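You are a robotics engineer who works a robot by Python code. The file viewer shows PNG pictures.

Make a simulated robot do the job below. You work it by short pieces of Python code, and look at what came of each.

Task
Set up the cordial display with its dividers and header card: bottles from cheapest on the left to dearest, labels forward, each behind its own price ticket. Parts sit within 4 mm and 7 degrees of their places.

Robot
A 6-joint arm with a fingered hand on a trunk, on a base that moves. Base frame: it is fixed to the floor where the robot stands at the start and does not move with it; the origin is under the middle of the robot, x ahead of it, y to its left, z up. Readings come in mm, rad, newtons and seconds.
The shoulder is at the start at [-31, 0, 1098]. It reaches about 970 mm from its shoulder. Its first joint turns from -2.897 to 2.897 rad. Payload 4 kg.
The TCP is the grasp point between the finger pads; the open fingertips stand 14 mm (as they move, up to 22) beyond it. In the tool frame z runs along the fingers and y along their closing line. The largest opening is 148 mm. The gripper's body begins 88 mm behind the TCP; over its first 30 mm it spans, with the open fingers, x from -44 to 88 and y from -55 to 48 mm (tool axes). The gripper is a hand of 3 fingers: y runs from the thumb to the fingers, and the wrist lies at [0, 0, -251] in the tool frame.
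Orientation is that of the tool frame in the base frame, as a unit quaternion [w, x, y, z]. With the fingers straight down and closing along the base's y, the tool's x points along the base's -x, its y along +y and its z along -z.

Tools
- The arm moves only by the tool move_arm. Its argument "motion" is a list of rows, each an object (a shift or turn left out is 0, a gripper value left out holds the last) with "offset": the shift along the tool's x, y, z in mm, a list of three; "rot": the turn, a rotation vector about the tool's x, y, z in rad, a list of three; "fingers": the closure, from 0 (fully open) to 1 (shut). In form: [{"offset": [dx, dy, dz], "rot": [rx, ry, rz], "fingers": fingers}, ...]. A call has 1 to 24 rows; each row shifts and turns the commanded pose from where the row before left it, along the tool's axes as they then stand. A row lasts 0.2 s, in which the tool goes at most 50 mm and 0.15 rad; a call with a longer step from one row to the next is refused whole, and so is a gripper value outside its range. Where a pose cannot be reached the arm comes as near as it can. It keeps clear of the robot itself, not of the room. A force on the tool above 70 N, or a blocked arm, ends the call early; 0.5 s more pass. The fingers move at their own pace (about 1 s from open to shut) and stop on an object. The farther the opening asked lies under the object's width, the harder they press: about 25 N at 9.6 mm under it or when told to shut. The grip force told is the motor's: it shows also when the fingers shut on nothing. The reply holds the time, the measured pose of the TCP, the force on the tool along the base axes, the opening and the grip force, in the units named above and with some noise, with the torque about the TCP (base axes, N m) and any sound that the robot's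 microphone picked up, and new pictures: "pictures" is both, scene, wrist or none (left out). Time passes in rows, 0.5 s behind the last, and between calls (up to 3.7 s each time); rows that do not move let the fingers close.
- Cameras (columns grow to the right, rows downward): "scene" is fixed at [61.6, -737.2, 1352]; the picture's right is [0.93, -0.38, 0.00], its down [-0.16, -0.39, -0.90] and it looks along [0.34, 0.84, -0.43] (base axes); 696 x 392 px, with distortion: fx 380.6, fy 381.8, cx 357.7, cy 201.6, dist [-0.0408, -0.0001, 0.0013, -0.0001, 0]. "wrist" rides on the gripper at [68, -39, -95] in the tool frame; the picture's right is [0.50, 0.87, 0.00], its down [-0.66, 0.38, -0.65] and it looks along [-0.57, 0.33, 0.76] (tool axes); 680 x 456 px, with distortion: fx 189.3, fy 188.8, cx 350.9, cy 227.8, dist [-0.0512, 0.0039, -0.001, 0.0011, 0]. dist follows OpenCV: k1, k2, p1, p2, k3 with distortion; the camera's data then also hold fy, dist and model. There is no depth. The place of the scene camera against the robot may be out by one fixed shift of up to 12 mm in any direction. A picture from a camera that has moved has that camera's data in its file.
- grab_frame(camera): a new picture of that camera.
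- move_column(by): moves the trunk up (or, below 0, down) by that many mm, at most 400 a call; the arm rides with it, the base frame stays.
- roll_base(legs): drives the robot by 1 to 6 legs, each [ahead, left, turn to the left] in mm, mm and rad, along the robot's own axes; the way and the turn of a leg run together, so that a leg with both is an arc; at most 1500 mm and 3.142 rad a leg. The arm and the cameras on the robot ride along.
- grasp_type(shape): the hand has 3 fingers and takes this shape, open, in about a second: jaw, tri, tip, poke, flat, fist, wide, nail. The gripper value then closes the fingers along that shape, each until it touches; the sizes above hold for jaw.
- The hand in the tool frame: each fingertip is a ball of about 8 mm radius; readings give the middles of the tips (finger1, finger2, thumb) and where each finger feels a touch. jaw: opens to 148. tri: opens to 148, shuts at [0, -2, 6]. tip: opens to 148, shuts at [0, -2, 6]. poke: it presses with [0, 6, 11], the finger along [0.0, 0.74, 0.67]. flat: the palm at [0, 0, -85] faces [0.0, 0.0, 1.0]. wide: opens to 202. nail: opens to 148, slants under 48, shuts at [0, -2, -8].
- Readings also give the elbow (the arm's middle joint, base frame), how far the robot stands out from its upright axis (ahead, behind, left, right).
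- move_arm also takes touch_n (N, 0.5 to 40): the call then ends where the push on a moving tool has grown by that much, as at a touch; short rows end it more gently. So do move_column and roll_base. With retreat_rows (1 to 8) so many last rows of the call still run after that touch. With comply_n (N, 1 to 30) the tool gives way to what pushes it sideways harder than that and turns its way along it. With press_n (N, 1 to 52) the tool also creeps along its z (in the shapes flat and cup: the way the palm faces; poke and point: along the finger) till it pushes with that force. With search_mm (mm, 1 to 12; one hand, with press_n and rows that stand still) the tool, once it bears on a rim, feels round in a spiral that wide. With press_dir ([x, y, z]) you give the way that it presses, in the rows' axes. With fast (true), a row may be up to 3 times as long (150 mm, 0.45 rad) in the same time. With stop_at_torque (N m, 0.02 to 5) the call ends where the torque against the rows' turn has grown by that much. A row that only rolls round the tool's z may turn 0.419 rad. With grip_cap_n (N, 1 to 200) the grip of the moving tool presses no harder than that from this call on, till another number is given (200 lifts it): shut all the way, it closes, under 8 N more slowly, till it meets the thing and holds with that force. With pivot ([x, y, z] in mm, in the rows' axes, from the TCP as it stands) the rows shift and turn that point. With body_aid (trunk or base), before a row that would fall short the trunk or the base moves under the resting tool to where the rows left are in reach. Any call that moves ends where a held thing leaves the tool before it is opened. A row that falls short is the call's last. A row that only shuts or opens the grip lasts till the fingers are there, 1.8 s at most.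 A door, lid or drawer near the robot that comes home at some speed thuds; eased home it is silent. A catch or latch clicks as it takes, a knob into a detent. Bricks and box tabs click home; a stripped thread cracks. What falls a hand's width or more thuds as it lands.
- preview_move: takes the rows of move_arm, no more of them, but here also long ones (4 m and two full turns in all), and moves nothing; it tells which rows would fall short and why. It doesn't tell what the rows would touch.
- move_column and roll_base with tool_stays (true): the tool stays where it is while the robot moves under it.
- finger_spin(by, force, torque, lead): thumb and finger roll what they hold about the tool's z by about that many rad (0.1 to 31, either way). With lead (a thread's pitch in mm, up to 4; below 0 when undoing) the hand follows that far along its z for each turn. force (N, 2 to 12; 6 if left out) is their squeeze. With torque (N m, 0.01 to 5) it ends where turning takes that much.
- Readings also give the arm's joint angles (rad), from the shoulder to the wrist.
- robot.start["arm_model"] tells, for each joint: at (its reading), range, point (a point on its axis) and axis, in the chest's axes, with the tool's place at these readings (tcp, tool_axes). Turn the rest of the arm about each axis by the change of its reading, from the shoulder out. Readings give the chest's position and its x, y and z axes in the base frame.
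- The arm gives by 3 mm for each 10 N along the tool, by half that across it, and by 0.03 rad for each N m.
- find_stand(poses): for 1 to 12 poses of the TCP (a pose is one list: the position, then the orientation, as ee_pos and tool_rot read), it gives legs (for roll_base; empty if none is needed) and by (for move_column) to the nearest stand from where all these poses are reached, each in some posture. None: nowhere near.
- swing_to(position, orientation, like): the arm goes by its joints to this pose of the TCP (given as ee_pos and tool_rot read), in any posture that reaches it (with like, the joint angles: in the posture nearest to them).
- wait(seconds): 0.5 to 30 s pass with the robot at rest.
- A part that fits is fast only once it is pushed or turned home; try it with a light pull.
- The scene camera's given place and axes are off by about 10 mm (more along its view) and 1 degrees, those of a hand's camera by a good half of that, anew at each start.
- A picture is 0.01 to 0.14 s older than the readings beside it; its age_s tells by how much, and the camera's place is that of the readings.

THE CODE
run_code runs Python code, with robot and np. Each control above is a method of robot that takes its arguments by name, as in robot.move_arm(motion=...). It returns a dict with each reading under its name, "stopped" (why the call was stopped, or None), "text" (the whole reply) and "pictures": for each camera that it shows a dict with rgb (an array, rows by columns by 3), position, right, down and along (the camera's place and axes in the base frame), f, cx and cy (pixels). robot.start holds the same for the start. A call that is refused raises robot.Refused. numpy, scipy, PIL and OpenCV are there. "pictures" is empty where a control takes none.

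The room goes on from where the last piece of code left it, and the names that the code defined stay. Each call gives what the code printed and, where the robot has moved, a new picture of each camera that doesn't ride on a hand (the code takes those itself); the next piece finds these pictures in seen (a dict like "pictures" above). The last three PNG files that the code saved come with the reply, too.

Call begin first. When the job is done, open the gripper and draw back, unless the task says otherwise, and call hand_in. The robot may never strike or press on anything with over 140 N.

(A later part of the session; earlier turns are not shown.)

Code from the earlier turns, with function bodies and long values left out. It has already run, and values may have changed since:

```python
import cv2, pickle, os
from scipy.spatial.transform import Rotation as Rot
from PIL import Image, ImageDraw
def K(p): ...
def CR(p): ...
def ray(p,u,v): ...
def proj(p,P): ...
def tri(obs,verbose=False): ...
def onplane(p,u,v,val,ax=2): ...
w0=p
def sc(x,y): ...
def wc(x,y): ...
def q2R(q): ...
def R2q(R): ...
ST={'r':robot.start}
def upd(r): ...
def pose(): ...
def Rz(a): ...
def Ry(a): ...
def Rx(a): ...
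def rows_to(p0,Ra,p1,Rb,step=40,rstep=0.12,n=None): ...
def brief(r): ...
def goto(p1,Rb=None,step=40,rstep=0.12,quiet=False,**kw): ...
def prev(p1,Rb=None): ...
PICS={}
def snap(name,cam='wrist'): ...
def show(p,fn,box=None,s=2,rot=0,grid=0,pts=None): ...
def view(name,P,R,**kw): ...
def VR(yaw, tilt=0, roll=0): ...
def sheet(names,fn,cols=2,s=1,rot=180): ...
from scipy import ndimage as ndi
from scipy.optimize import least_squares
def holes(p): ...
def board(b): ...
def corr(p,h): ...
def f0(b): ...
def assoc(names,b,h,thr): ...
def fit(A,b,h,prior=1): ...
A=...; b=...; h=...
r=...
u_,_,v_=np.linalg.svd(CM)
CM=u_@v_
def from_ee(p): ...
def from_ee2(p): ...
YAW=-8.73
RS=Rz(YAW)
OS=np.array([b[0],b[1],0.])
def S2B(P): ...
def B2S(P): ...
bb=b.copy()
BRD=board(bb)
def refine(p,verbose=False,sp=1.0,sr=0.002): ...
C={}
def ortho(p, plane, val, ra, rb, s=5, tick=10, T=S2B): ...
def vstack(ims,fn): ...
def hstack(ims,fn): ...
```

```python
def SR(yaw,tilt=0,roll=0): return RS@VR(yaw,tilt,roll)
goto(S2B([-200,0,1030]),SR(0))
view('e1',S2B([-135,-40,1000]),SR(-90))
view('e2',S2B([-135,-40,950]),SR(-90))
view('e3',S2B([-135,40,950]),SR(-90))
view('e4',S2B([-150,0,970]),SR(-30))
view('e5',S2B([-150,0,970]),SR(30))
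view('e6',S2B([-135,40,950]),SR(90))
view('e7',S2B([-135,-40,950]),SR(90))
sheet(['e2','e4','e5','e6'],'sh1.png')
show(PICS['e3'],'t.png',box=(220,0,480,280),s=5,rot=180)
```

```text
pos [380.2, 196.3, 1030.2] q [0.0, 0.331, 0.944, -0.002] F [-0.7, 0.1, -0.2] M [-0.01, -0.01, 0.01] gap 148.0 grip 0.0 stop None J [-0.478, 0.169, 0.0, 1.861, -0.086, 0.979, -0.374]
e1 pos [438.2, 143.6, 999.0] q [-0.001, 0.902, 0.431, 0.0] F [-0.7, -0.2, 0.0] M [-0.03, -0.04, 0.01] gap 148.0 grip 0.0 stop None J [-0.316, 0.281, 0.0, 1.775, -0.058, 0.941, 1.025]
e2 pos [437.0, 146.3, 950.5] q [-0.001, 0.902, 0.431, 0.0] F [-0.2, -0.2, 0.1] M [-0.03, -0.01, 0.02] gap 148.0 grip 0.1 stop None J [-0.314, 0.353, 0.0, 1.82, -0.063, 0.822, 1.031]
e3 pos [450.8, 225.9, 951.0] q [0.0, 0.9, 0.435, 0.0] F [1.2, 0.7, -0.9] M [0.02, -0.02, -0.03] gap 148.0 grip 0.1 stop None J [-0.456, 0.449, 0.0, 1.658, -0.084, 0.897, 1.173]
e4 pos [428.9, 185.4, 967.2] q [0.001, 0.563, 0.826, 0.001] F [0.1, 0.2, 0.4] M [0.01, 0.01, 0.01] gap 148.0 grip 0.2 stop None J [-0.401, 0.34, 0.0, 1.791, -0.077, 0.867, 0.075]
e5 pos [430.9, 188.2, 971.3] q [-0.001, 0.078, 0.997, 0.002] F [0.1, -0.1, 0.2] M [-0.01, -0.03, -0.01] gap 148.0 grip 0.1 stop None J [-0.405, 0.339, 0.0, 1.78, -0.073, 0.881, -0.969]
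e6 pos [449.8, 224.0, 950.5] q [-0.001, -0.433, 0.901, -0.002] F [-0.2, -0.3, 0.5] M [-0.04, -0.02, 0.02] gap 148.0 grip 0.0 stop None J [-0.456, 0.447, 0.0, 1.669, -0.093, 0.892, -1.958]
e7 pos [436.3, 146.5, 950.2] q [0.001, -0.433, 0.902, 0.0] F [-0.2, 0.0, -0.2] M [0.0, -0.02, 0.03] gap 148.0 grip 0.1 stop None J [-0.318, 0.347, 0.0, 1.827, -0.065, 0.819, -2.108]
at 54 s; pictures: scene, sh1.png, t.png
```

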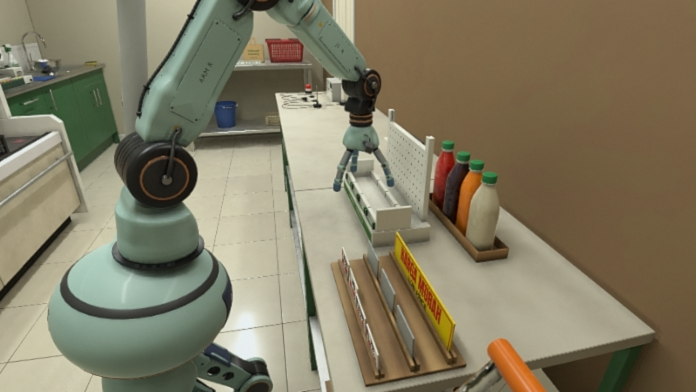

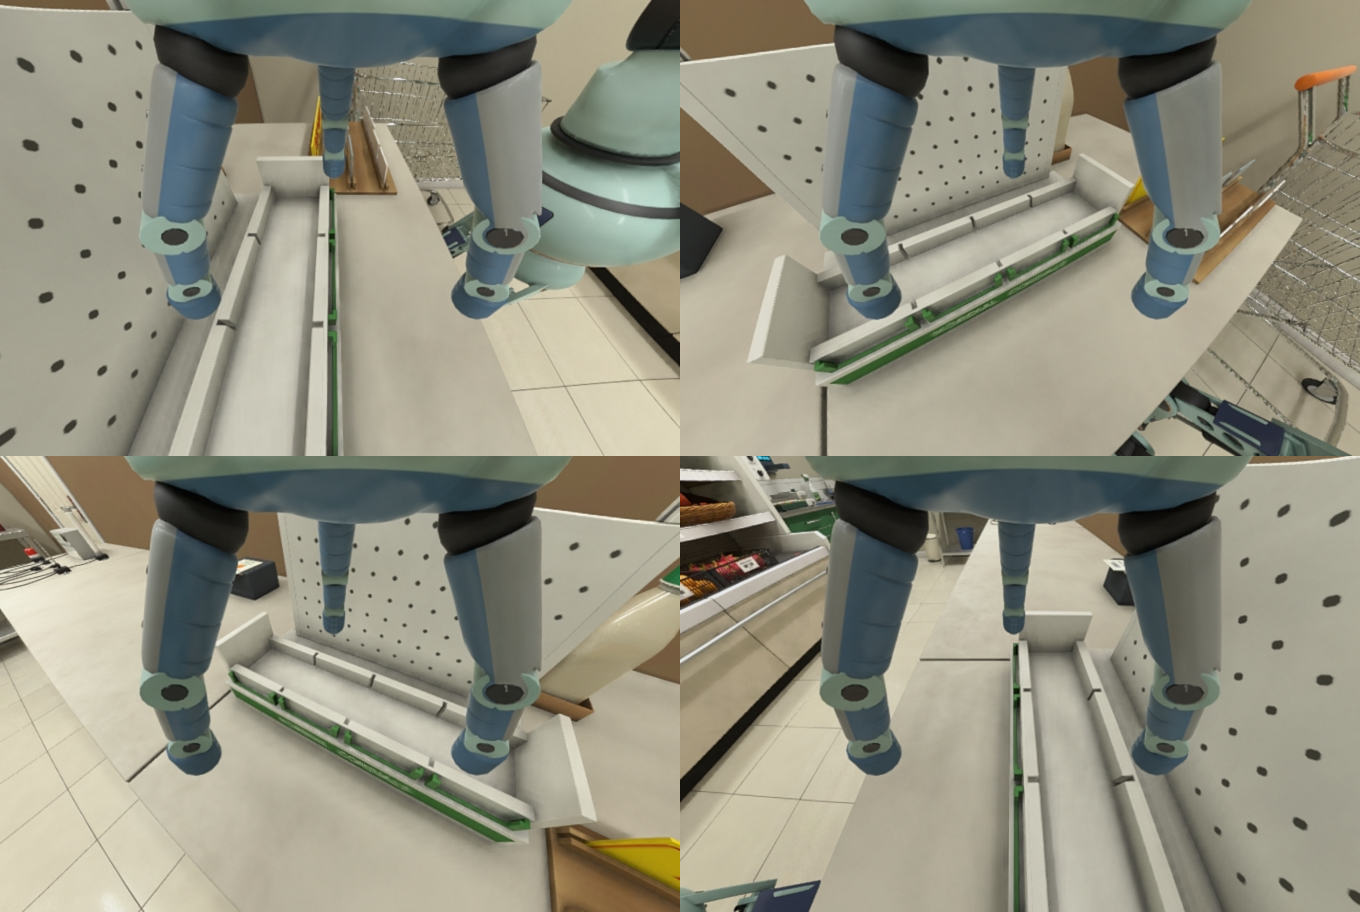

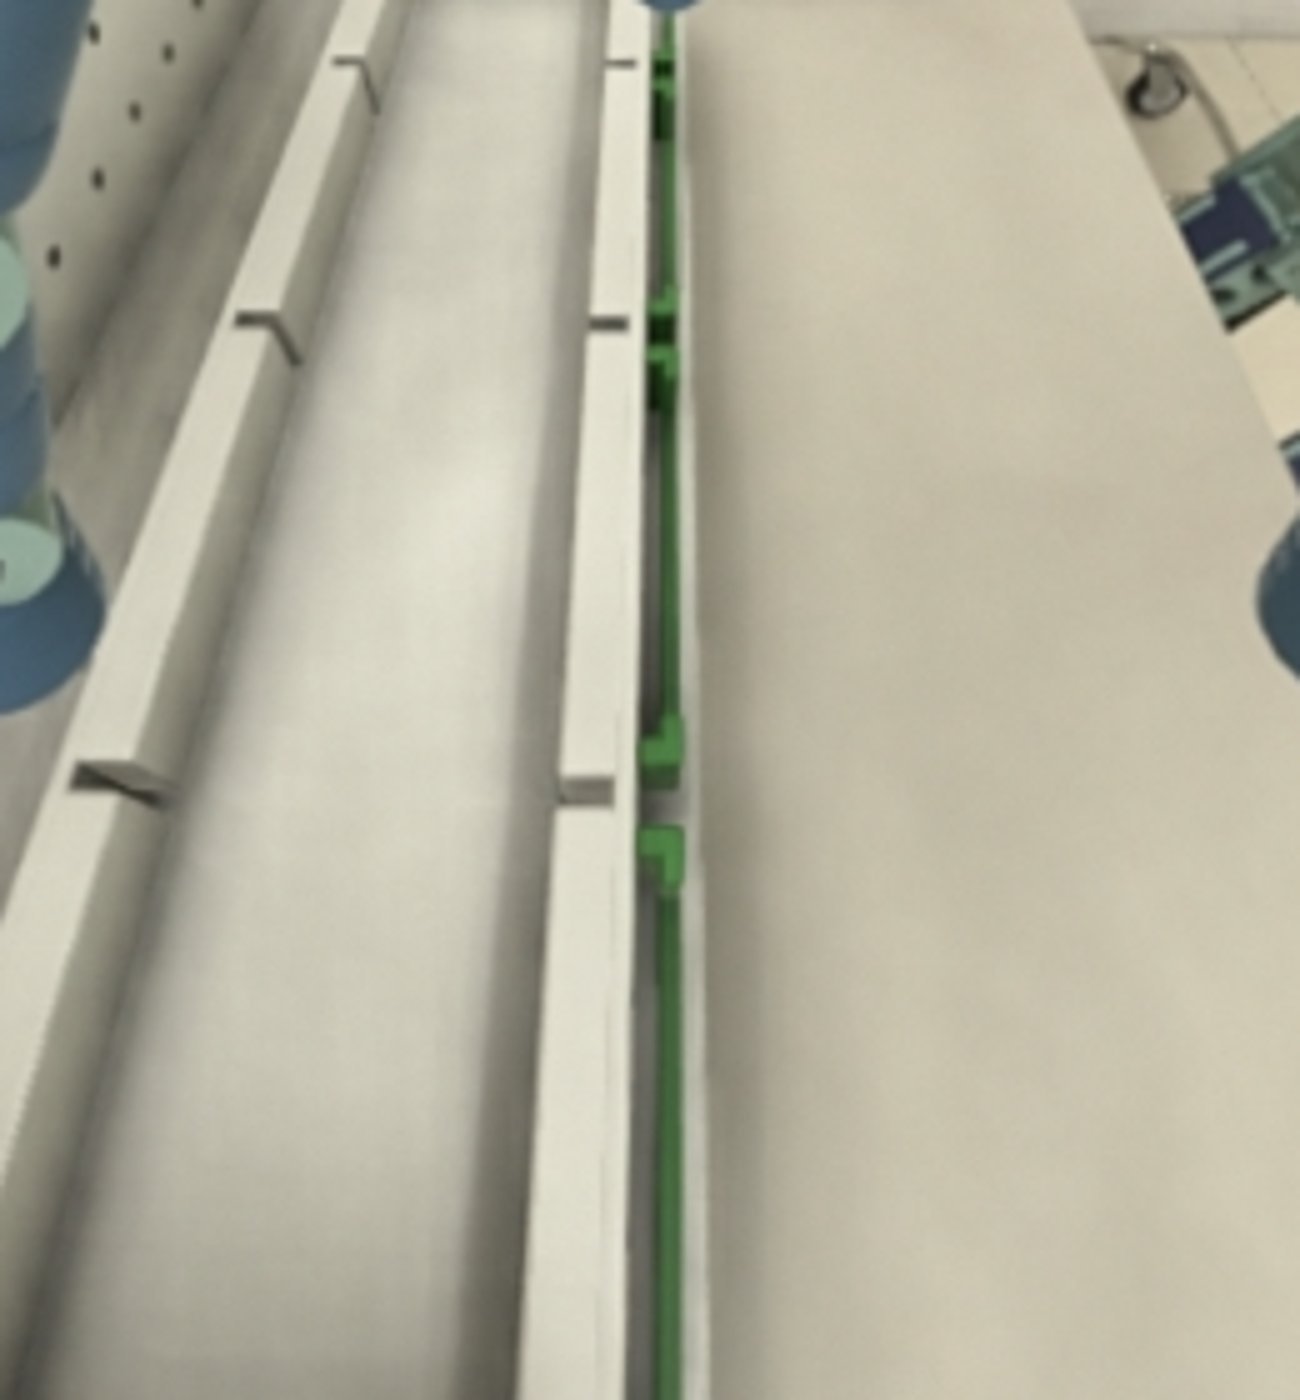

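```python
def holes(p):
    g=p['rgb'].astype(float).mean(2)
    bg=ndi.grey_closing(g,size=(17,17))
    bg2=ndi.grey_closing(g,size=(7,7))
    out=[]
    for B_,mx,mn in ((bg2,7,1),(bg,20,7)):
        d=B_-g
        m=(d>(18 if mx==7 else 35))&(B_>110)
        lab,n=ndi.label(m)
        for i,sl in enumerate(ndi.find_objects(lab)):
            hh=sl[0].stop-sl[0].start;w=sl[1].stop-sl[1].start
            if max(hh,w)>mx or max(hh,w)<mn: continue
            y0=max(sl[0].start-2,0);x0=max(sl[1].start-2,0)
            if y0==0 or x0==0 or sl[0].stop+2>=g.shape[0] or sl[1].stop+2>=g.shape[1]: continue
            patch=g[y0:sl[0].stop+2,x0:sl[1].stop+2]
            border=np.r_[patch[0],patch[-1],patch[:,0],patch[:,-1]]
            if border.min()<np.median(border)-22: continue
            dd=np.clip(np.median(border)-patch-6,0,None)
            if dd.max()<20: continue
            yy,xx=np.mgrid[y0:y0+dd.shape[0],x0:x0+dd.shape[1]]
            c=[(dd*xx).sum()/dd.sum(),(dd*yy).sum()/dd.sum()]
            if len(out)==0 or np.min(np.linalg.norm(np.array(out)-c,axis=1))>2: out.append(c)
    return np.array(out).reshape(-1,2)
names=[n for n in PICS if n[0] in 'bcde']
HO={n:holes(PICS[n]) for n in names}
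A=assoc(names,b,h,3.5); A={n:v for n,v in A.items() if len(v[0])>=12}
print({n:len(A[n][0]) for n in A})
def fullfit(A,b,h):
    N=list(A)
    def f(x):
        B=board(np.r_[x[:4],0,0,x[4:6]]);out=[]
        for k,n in enumerate(N):
            d=x[12+6*k:18+6*k];i,uv=A[n]
            out+= [(proj(corr(corr(PICS[n],x[6:12]),d),B[i])-uv).ravel()/0.2,d[:3]/0.6,d[3:]/0.0015]
        return np.concatenate(out)
    x0=np.r_[b[:4],b[6:8],h,np.zeros(6*len(N))]
    s=least_squares(f,x0,loss='soft_l1',x_scale=np.r_[[1]*3,.3,.1,.1,([1]*3+[.003]*3)*(len(N)+1)])
    x=s.x
    for k,n in enumerate(N):
        d=x[12+6*k:18+6*k];print(n,CR(PICS[n]).T@d[:3],np.degrees(CR(PICS[n]).T@d[3:]))
    print(np.sqrt(np.diag(np.linalg.inv(s.jac.T@s.jac)))[:12]*np.r_[[1]*9,[57]*3])
    return np.r_[x[:4],0,0,x[4:6]],x[6:12]
b,h=fullfit(A,b,h);print(b,h[:3],np.degrees(h[3:]))
```

```text
{'b1': 45, 'b2': 63, 'c1': 50, 'c2': 18, 'd1': 71, 'd2': 84, 'd3': 53, 'd4': 76, 'd5': 80, 'd6': 82, 'd7': 66, 'd8': 83, 'e1': 30, 'e2': 20, 'e3': 33, 'e4': 45, 'e5': 46, 'e6': 13, 'e7': 35}
b1 [ 0.3   0.52 -0.45] [-0.01 -0.01 -0.02]
b2 [0.27 0.45 0.1 ] [ 0.01  0.08 -0.02]
c1 [0.53 0.79 0.58] [ 0.17  0.15 -0.03]
c2 [ 0.62 -0.    0.91] [ 0.04 -0.09  0.03]
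d1 [-0.31 -0.89 -0.01] [-0.03  0.21 -0.02]
d2 [-0.31 -0.1   0.24] [-0.04  0.05  0.07]
d3 [ 0.01 -0.68 -0.57] [0.   0.01 0.06]
d4 [ 0.27  0.48 -0.28] [0.05 0.01 0.06]
d5 [-0.63 -1.24 -1.28] [0.07 0.08 0.03]
d6 [ 0.12 -0.22 -0.28] [-0.04  0.02  0.06]
d7 [ 0.05 -0.04  0.07] [0.06 0.05 0.01]
d8 [ 0.22 -0.26  0.09] [-0.1  -0.03  0.05]
e1 [ 0.13 -0.07 -0.67] [-0.07  0.07 -0.09]
e2 [0.3  0.83 0.01] [-0.02  0.09 -0.05]
e3 [-0.56 -0.29  0.17] [-0.1   0.12 -0.04]
e4 [-0.36  0.54  0.04] [ 0.02 -0.   -0.05]
e5 [-0.6   0.28  0.29] [0.11 0.07 0.01]
e6 [-0.53 -0.24 -0.12] [ 0.05 -0.05 -0.04]
e7 [0.16 0.3  0.77] [ 0.08 -0.03 -0.08]
[0.34 0.33 0.83 0.08 0.03 0.04 0.27 0.61 0.62 0.03 0.06 0.06]
[577.98 163.49 965.56  -9.03   0.     0.    24.17  24.35] [3.7  0.05 1.37] [ 0.06 -0.41  0.04]
at 54 s; pictures: none, as the robot has not moved
```

```python
YAW=b[3];RS=Rz(YAW);OS=np.array([b[0],b[1],0.]);BRD=board(b)
def refine(p,verbose=False,sp=0.7,sr=0.0015):
    q=corr(p,h); H=holes(p)
    if len(H)<6: return q
    x=np.zeros(6)
    for thr in (3.5,1.2):
        qq=corr(q,x);c=(BRD-qq['position'])@CR(qq).T
        pp=proj(qq,BRD);D=np.linalg.norm(pp[:,None]-H[None],axis=2)
        k=D.argmin(1);ok=(D.min(1)<thr)&(D.argmin(0)[k]==np.arange(len(pp)))&(c[:,2]>10)&(B2S(qq['position'])[0]<-5)
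        if ok.sum()<10:
            if verbose: print('no board',ok.sum())
            return q
        f=lambda x:np.r_[(proj(corr(q,x),BRD[ok])-H[k[ok]]).ravel()/0.2,x[:3]/sp,x[3:]/sr]
        s=least_squares(f,x,loss='soft_l1',x_scale=[1]*3+[.003]*3);x=s.x
    if verbose: print('board',ok.sum(),CR(q).T@x[:3],np.degrees(x[3:]),'rms',np.sqrt(np.mean((s.fun[:-6]*.2)**2)).round(3))
    return corr(q,x)
C={n:refine(PICS[n]) for n in PICS}
for n in C: print(n,B2S(C[n]['position']))
hstack([ortho(C[n],'z',887,(110,70),(-145,-30),s=9,tick=5) for n in ['e3','e2','e6','e4']],'t.png')
hstack([ortho(C[n],'z',887,(20,-20),(-145,-30),s=9,tick=5) for n in ['e3','e2','e6','e7']],'t2.png')
```

```text
a1 [-289.37 -429.06 1196.27]
a2 [-370.58 -472.8  1074.95]
a3 [-366.2  -329.21 1081.59]
b1 [-331.02 -165.19 1092.62]
b2 [-333.42  -39.88 1092.43]
c1 [-210.64  199.68 1155.52]
c2 [-140.13  227.   1091.49]
d1 [-263.26  123.44 1137.85]
d2 [-279.42  -18.48 1123.94]
d3 [-243.3   -78.11 1102.39]
d4 [-246.46 -198.71 1119.16]
d5 [-258.99 -277.87 1153.98]
d6 [-258.8  -114.01 1191.53]
d7 [-262.92  -24.56 1193.28]
d8 [-327.93  -67.08 1052.31]
e1 [-130.76   35.86 1093.27]
e2 [-130.68   37.16 1044.47]
e3 [-131.42  118.35 1045.34]
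e4 [-214.53   39.26 1061.13]
e5 [-217.89  -34.72 1065.1 ]
e6 [-139.    -37.55 1044.07]
e7 [-139.49 -115.81 1045.28]
at 54 s; pictures: t.png, t2.png
```

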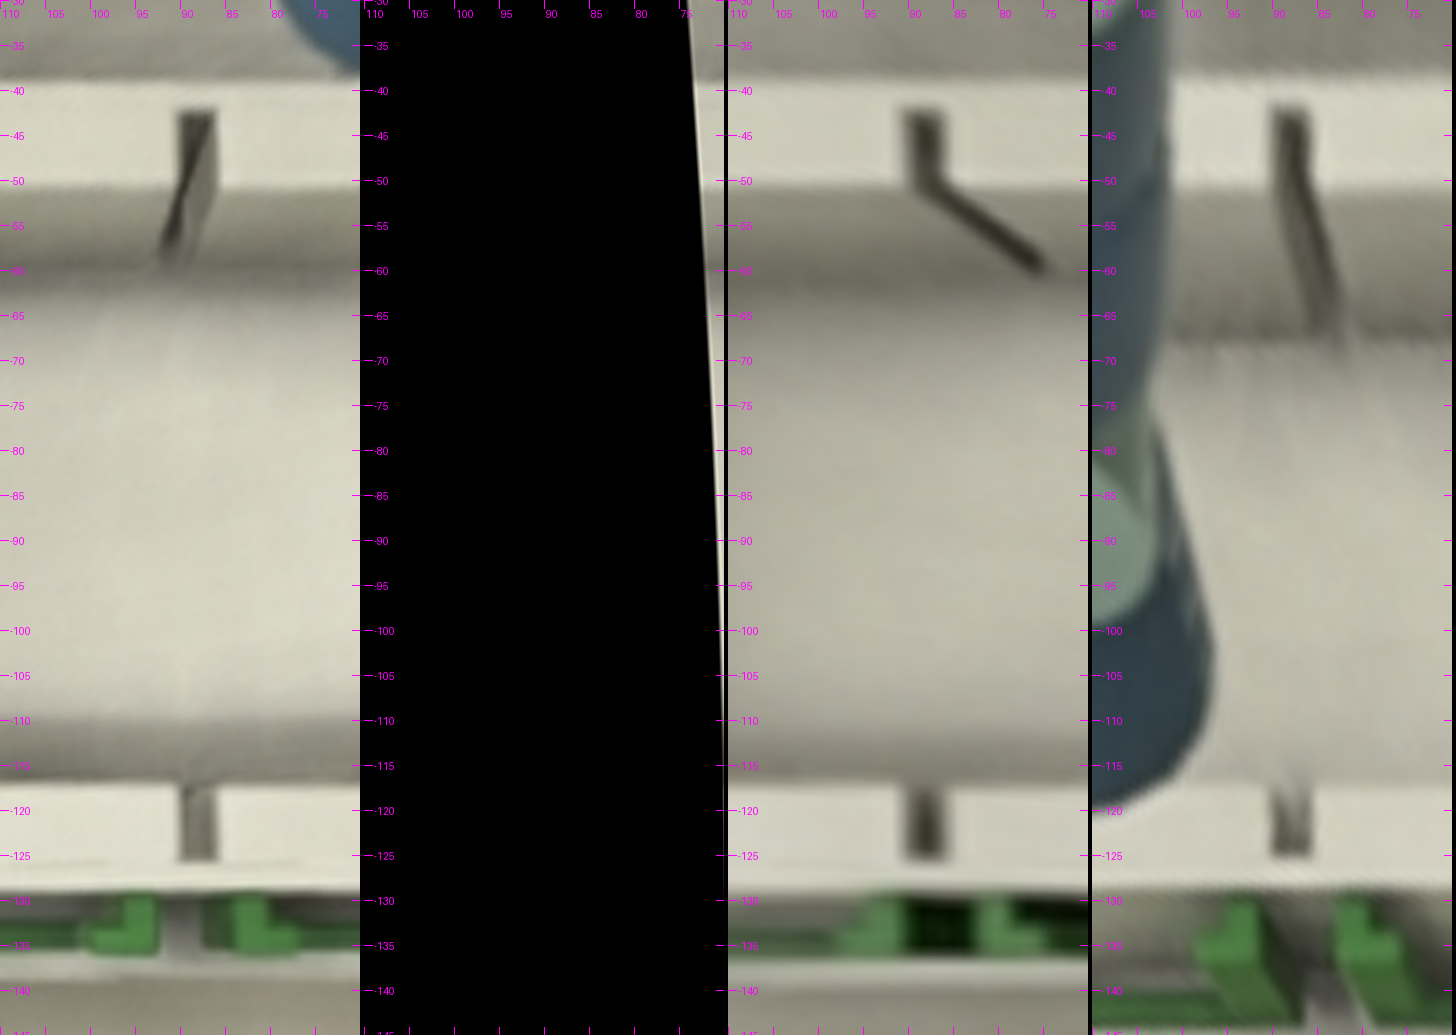

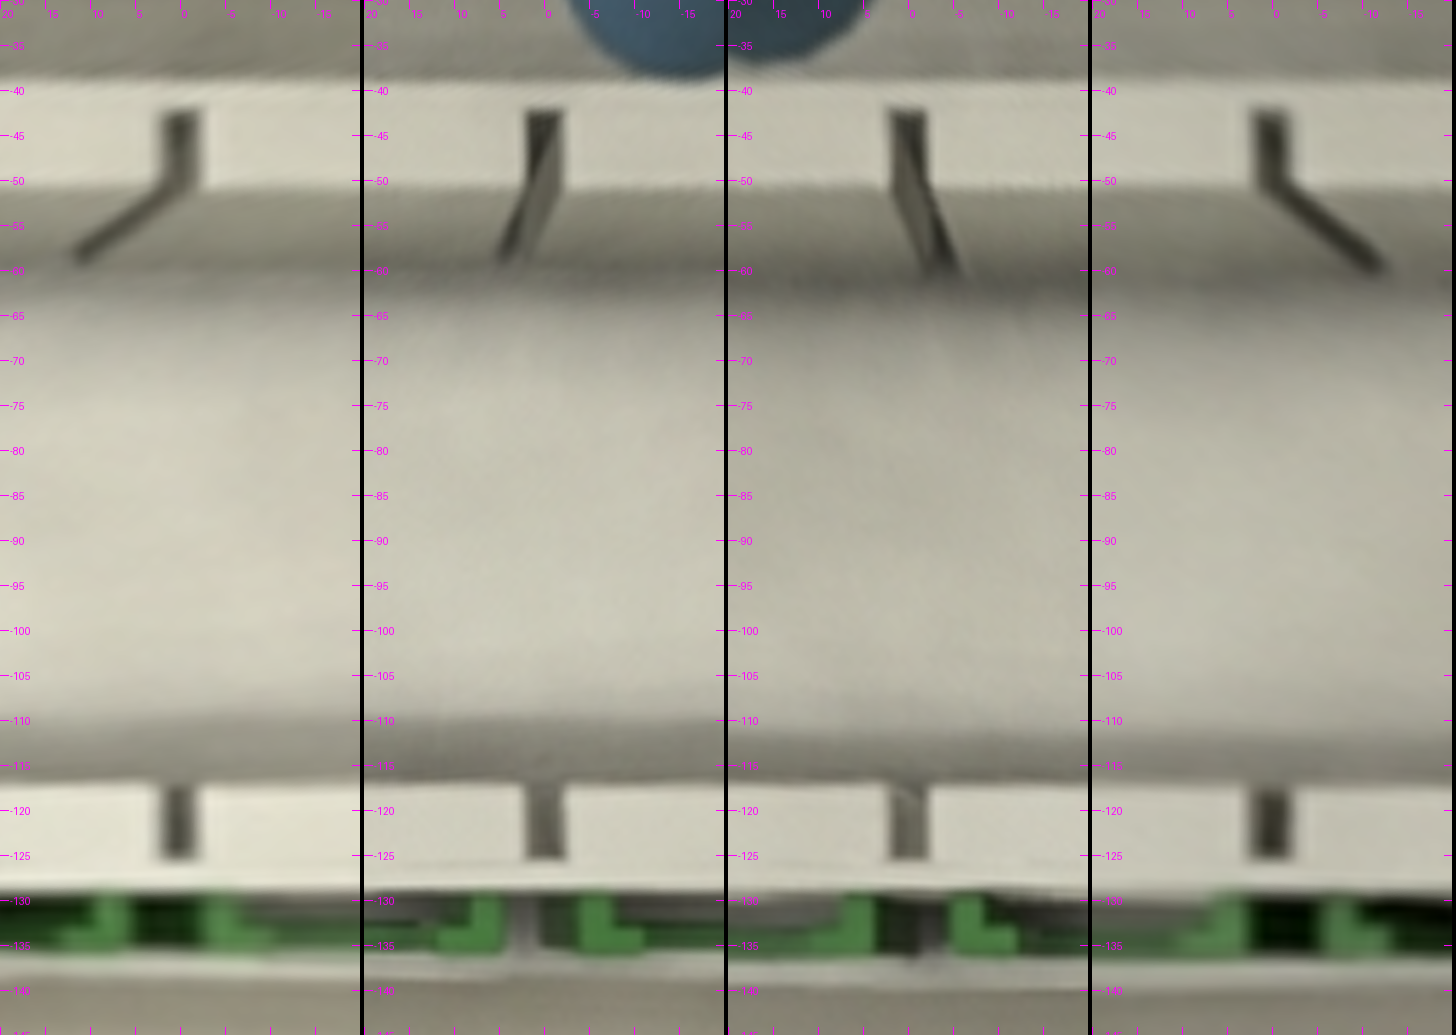

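```python
P=tri([(C['a1'],679-1120/2,455-517/2),(corr(w0,h),170,127)],True);print('handle end',P,B2S(P))
P=onplane(C['a1'],679-863/2,455-827/2,835);print('table front right',P,B2S(P))
P=onplane(C['a1'],679-802/2,455-349/2,835);print('table back right',P,B2S(P))
print(ST['r']['stands out'])
goto(S2B([-170,-40,1020]),SR(0))
def v2(n,P,R):
    view(n,S2B(P),R);C[n]=refine(PICS[n])
v2('f1',[-170,-300,1010],SR(0))
v2('f2',[-130,-300,1000],SR(0))
v2('f3',[-190,-330,990],SR(-90))
v2('f4',[-190,-430,990],SR(-90))
v2('f5',[-170,-450,1000],SR(0))
sheet(['f1','f2','f3','f4','f5'],'sh1.png')
```

```text
[ 338.02 -506.93 1004.64] [array([-0.1, -0.5]), array([-0.2,  0.4])]
handle end [ 338.02 -506.93 1004.64] [-131.8  -699.76 1004.64]
table front right [ 188.65 -361.17  835.  ] [-302.19 -579.25  835.  ]
table back right [ 771.88 -459.52  835.  ] [ 289.24 -584.87  835.  ]
[513.0, 293.0, 358.0, 260.0]
pos [404.0, 149.7, 1019.1] q [0.002, 0.334, 0.943, 0.002] F [-0.2, 0.0, 0.1] M [-0.03, 0.01, 0.0] gap 148.0 grip 0.1 stop None J [-0.353, 0.183, 0.0, 1.868, -0.065, 0.942, -0.504]
f1 pos [365.6, -105.5, 1011.7] q [0.001, 0.333, 0.943, -0.001] F [0.5, 0.3, -0.4] M [0.02, 0.01, 0.0] gap 148.0 grip 0.0 stop None J [0.281, 0.077, 0.0, 2.042, 0.052, 0.874, -1.203]
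f2 pos [400.9, -113.6, 998.2] q [-0.004, 0.334, 0.943, -0.001] F [0.1, 0.5, 0.1] M [-0.01, 0.01, 0.0] gap 148.0 grip 0.0 stop None J [0.272, 0.185, 0.0, 1.927, 0.051, 0.89, -1.196]
f3 pos [339.9, -133.3, 988.5] q [0.0, 0.904, 0.428, 0.0] F [0.2, -0.3, -0.3] M [0.03, -0.03, 0.01] gap 148.0 grip 0.0 stop None J [0.368, 0.08, 0.0, 2.122, 0.079, 0.796, 0.267]
f4 pos [320.5, -229.9, 991.4] q [0.0, 0.901, 0.433, 0.001] F [0.0, -0.3, 0.2] M [0.02, 0.03, 0.04] gap 148.0 grip 0.0 stop None J [0.614, 0.152, 0.0, 2.033, 0.124, 0.833, -0.016]
f5 pos [341.0, -255.1, 998.8] q [-0.002, 0.336, 0.942, -0.001] F [-0.2, 0.2, -0.2] M [0.01, -0.02, 0.0] gap 148.0 grip 0.0 stop None J [0.637, 0.211, 0.0, 1.918, 0.115, 0.892, -1.592]
at 70 s; pictures: scene, sh1.png
```

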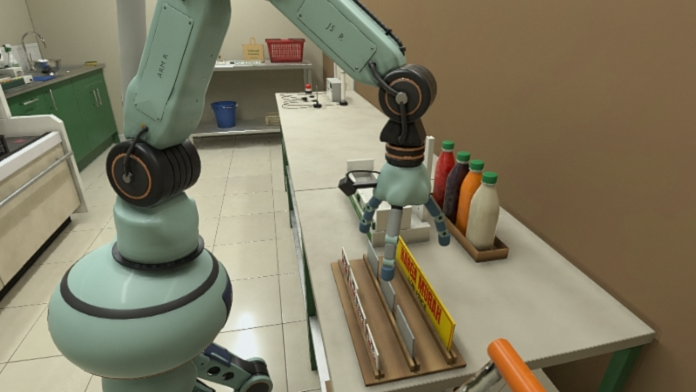

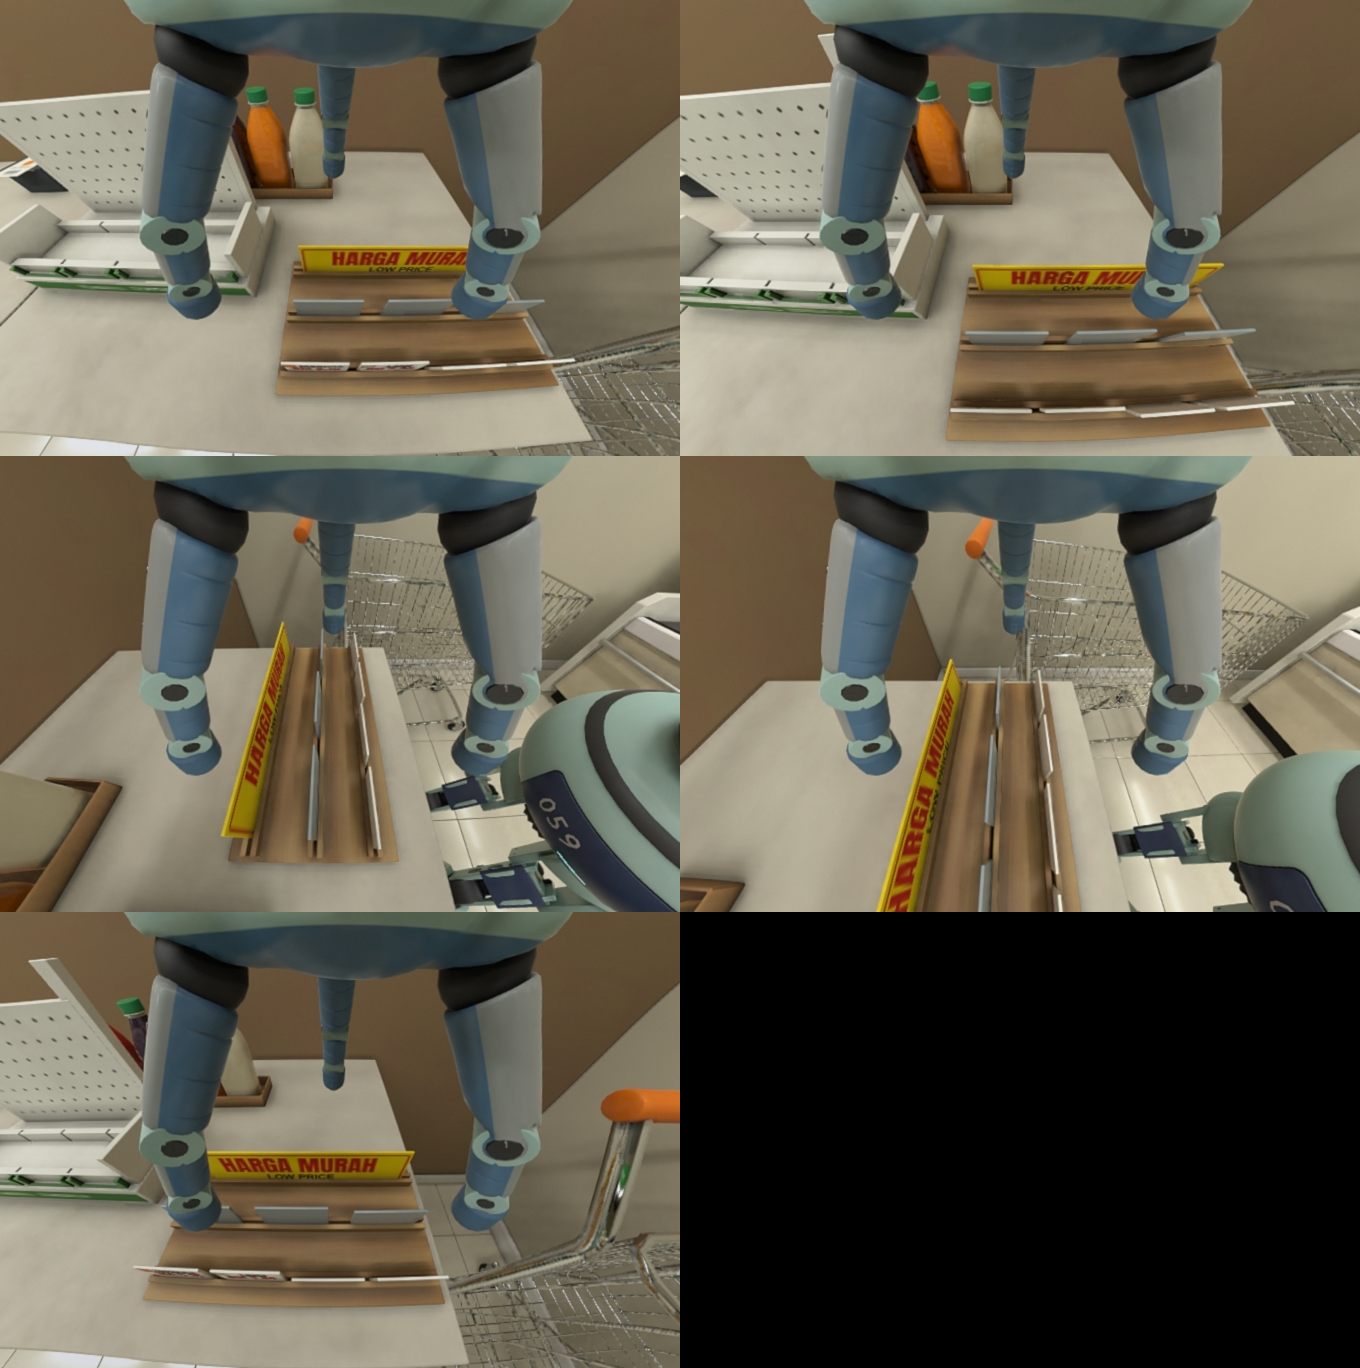

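```python
vstack([ortho(C[n],'z',890,(-230,-590),(-265,-160),s=4) for n in ['f1','f3','f5']],'t.png')
vstack([ortho(C[n],'z',890,(-230,-590),(-265,-160),s=4) for n in ['a2','a3','f4']],'t2.png')
```

```text
at 70 s; pictures: t.png, t2.png
```

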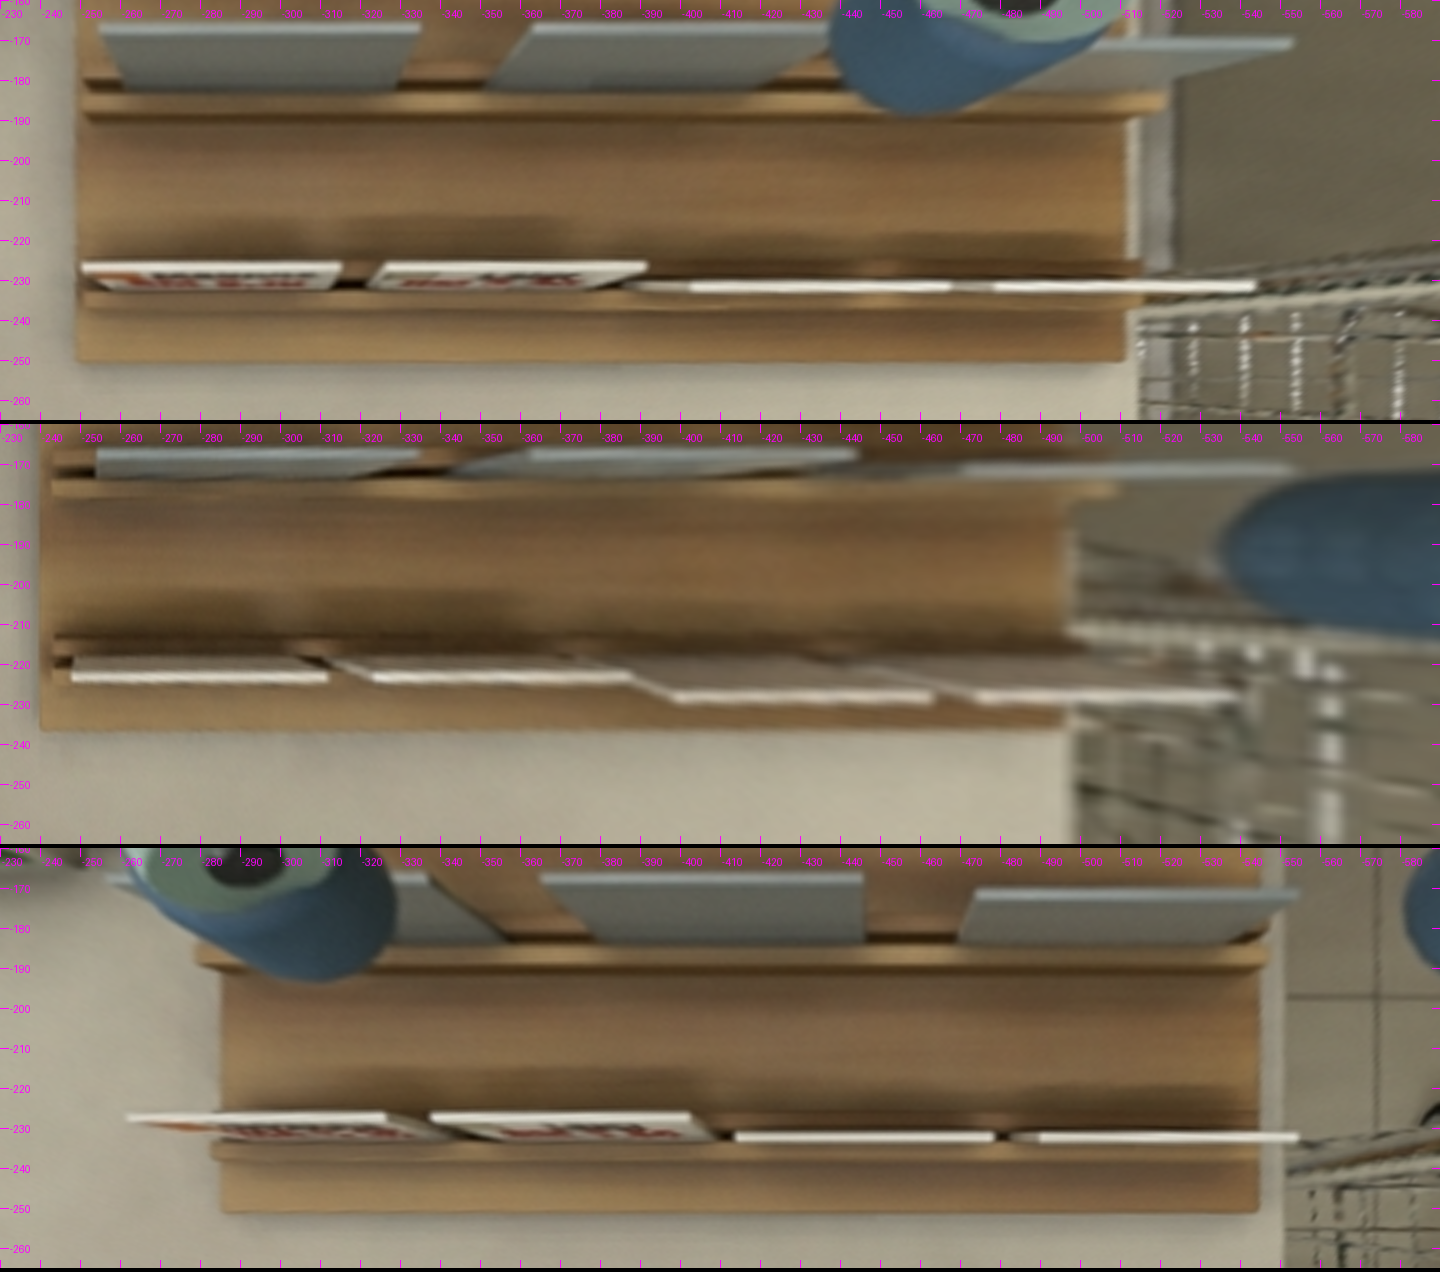

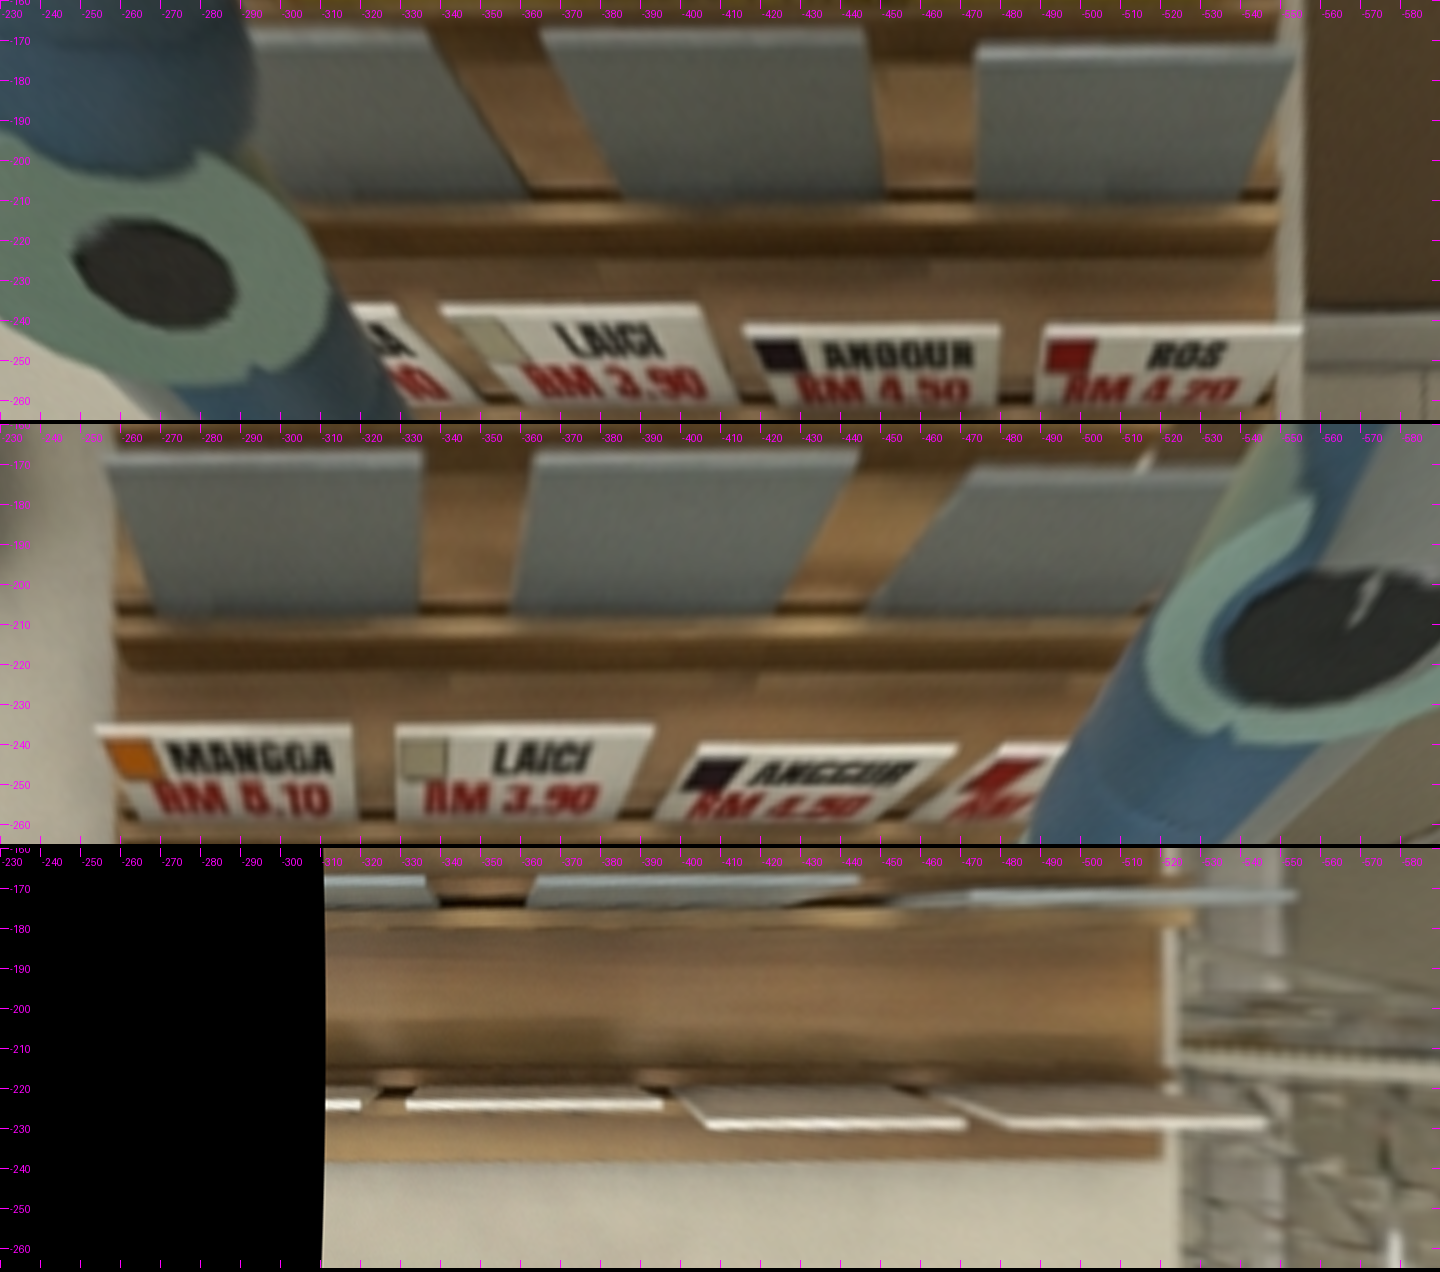

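```python
def triS(obs,z,name=''):
    o=[]
    for n,X,Y in obs:
        u,v=proj(C[n],S2B([X,Y,z]))[0];o.append((C[n],u,v))
    P=tri(o);e=[np.round(proj(p,P)[0]-[u,v],1).tolist() for p,u,v in o]
    print(name,B2S(P),e);return B2S(P)
px=lambda x:-230-x/4
triS([('f1',-167,px(100)),('f3',-167.3,px(97)),('a3',-168,px(103))],890,'D1 L')
triS([('f1',-167,px(421)),('f3',-167.3,px(420)),('f4',-168,px(425)),('a3',-168,px(422))],890,'D1 R')
triS([('f1',-167,px(533)),('f3',-167.3,px(531)),('f5',-167.5,px(540)),('f4',-168,px(533))],890,'D2 L')
triS([('f3',-167.3,px(858)),('f5',-167.5,px(864)),('f4',-168,px(860))],890,'D2 R')
triS([('f3',-171,px(962)),('f5',-171.5,px(976)),('f4',-172,px(970))],890,'D3 L')
triS([('f1',-170.7,px(1295)),('f5',-171.5,px(1301)),('f4',-172,px(1296))],890,'D3 R')
triS([('f1',-226.6,px(81)),('f3',-223.2,px(72)),('f5',-227.3,px(125)),('a3',-236.3,px(94))],890,'T1 L')
triS([('f1',-226.6,px(342)),('f3',-223.2,px(329)),('f5',-227.3,px(386)),('f4',-224,px(361))],890,'T1 R')
triS([('f1',-226.6,px(386)),('f3',-223.2,px(373)),('f5',-227.3,px(430)),('f4',-224,px(406))],890,'T2 L')
triS([('f1',-226.6,px(647)),('f3',-223.2,px(632)),('f5',-227.3,px(691)),('f4',-224,px(663))],890,'T2 R')
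triS([('f1',-231.6,px(691)),('f3',-228.2,px(674)),('f5',-232.2,px(735)),('f4',-229,px(706))],890,'T3 L')
triS([('f1',-231.6,px(952)),('f3',-228.2,px(933)),('f5',-232.2,px(995)),('f4',-229,px(966))],890,'T3 R')
triS([('f1',-231.6,px(995)),('f3',-228.2,px(977)),('f5',-232.2,px(1040)),('f4',-229,px(1008))],890,'T4 L')
triS([('f1',-231.6,px(1256)),('f3',-228.2,px(1237)),('f5',-232.2,px(1299)),('f4',-229,px(1268))],890,'T4 R')
triS([('f1',-250.3,px(76)),('f3',-236.5,px(40)),('f5',-251,px(221))],890,'rack FL')
vstack([ortho(C[n],'z',920,(-230,-590),(-170,-90),s=4) for n in ['f2','f3','f5','f4']],'t.png')
```

```text
D1 L [-166.82 -254.77  888.77] [[0.0, -0.2], [0.4, 0.8], [0.4, -0.0]]
D1 R [-167.27 -335.62  889.17] [[-0.2, -0.5], [-0.1, 0.2], [0.9, -0.9], [-0.1, -0.1]]
D2 L [-167.04 -363.78  888.2 ] [[-0.1, -0.6], [0.1, 0.0], [0.5, -0.2], [0.9, 0.6]]
D2 R [-167.36 -445.84  888.66] [[-0.1, 0.0], [0.1, -0.3], [0.4, 0.2]]
D3 L [-171.01 -474.28  886.99] [[-0.1, 0.2], [0.1, -0.5], [0.6, -0.1]]
D3 R [-171.09 -555.51  888.76] [[-0.6, -0.7], [0.3, -0.0], [0.5, 0.1]]
T1 L [-225.94 -247.42  874.95] [[-0.3, -0.6], [0.3, -0.3], [0.0, 0.1], [0.1, 0.1]]
T1 R [-226.15 -317.25  874.5 ] [[-0.4, -0.9], [0.2, 0.3], [0.1, -0.2], [0.8, -0.9]]
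T2 L [-226.16 -329.18  874.46] [[-0.5, -0.9], [0.2, 0.3], [0.0, -0.2], [0.7, -1.2]]
T2 R [-226.16 -399.09  874.34] [[-0.6, -0.9], [0.2, 0.1], [0.3, -0.2], [0.7, -0.2]]
T3 L [-231.54 -410.85  874.06] [[-0.4, -0.9], [0.2, 0.2], [0.4, -0.3], [0.7, -0.2]]
T3 R [-231.54 -480.93  874.18] [[-0.6, -0.9], [0.2, 0.2], [0.3, -0.3], [0.6, -0.2]]
T4 L [-231.57 -492.92  873.8 ] [[-0.8, -0.9], [0.2, 0.1], [0.5, -0.4], [0.6, 0.0]]
T4 R [-231.51 -562.49  874.45] [[-0.9, -0.8], [0.1, 0.1], [0.4, -0.3], [0.5, -0.0]]
rack FL [-252.93 -235.72  827.9 ] [[-0.1, -0.6], [0.4, -0.1], [0.2, 0.2]]
at 70 s; pictures: t.png
```

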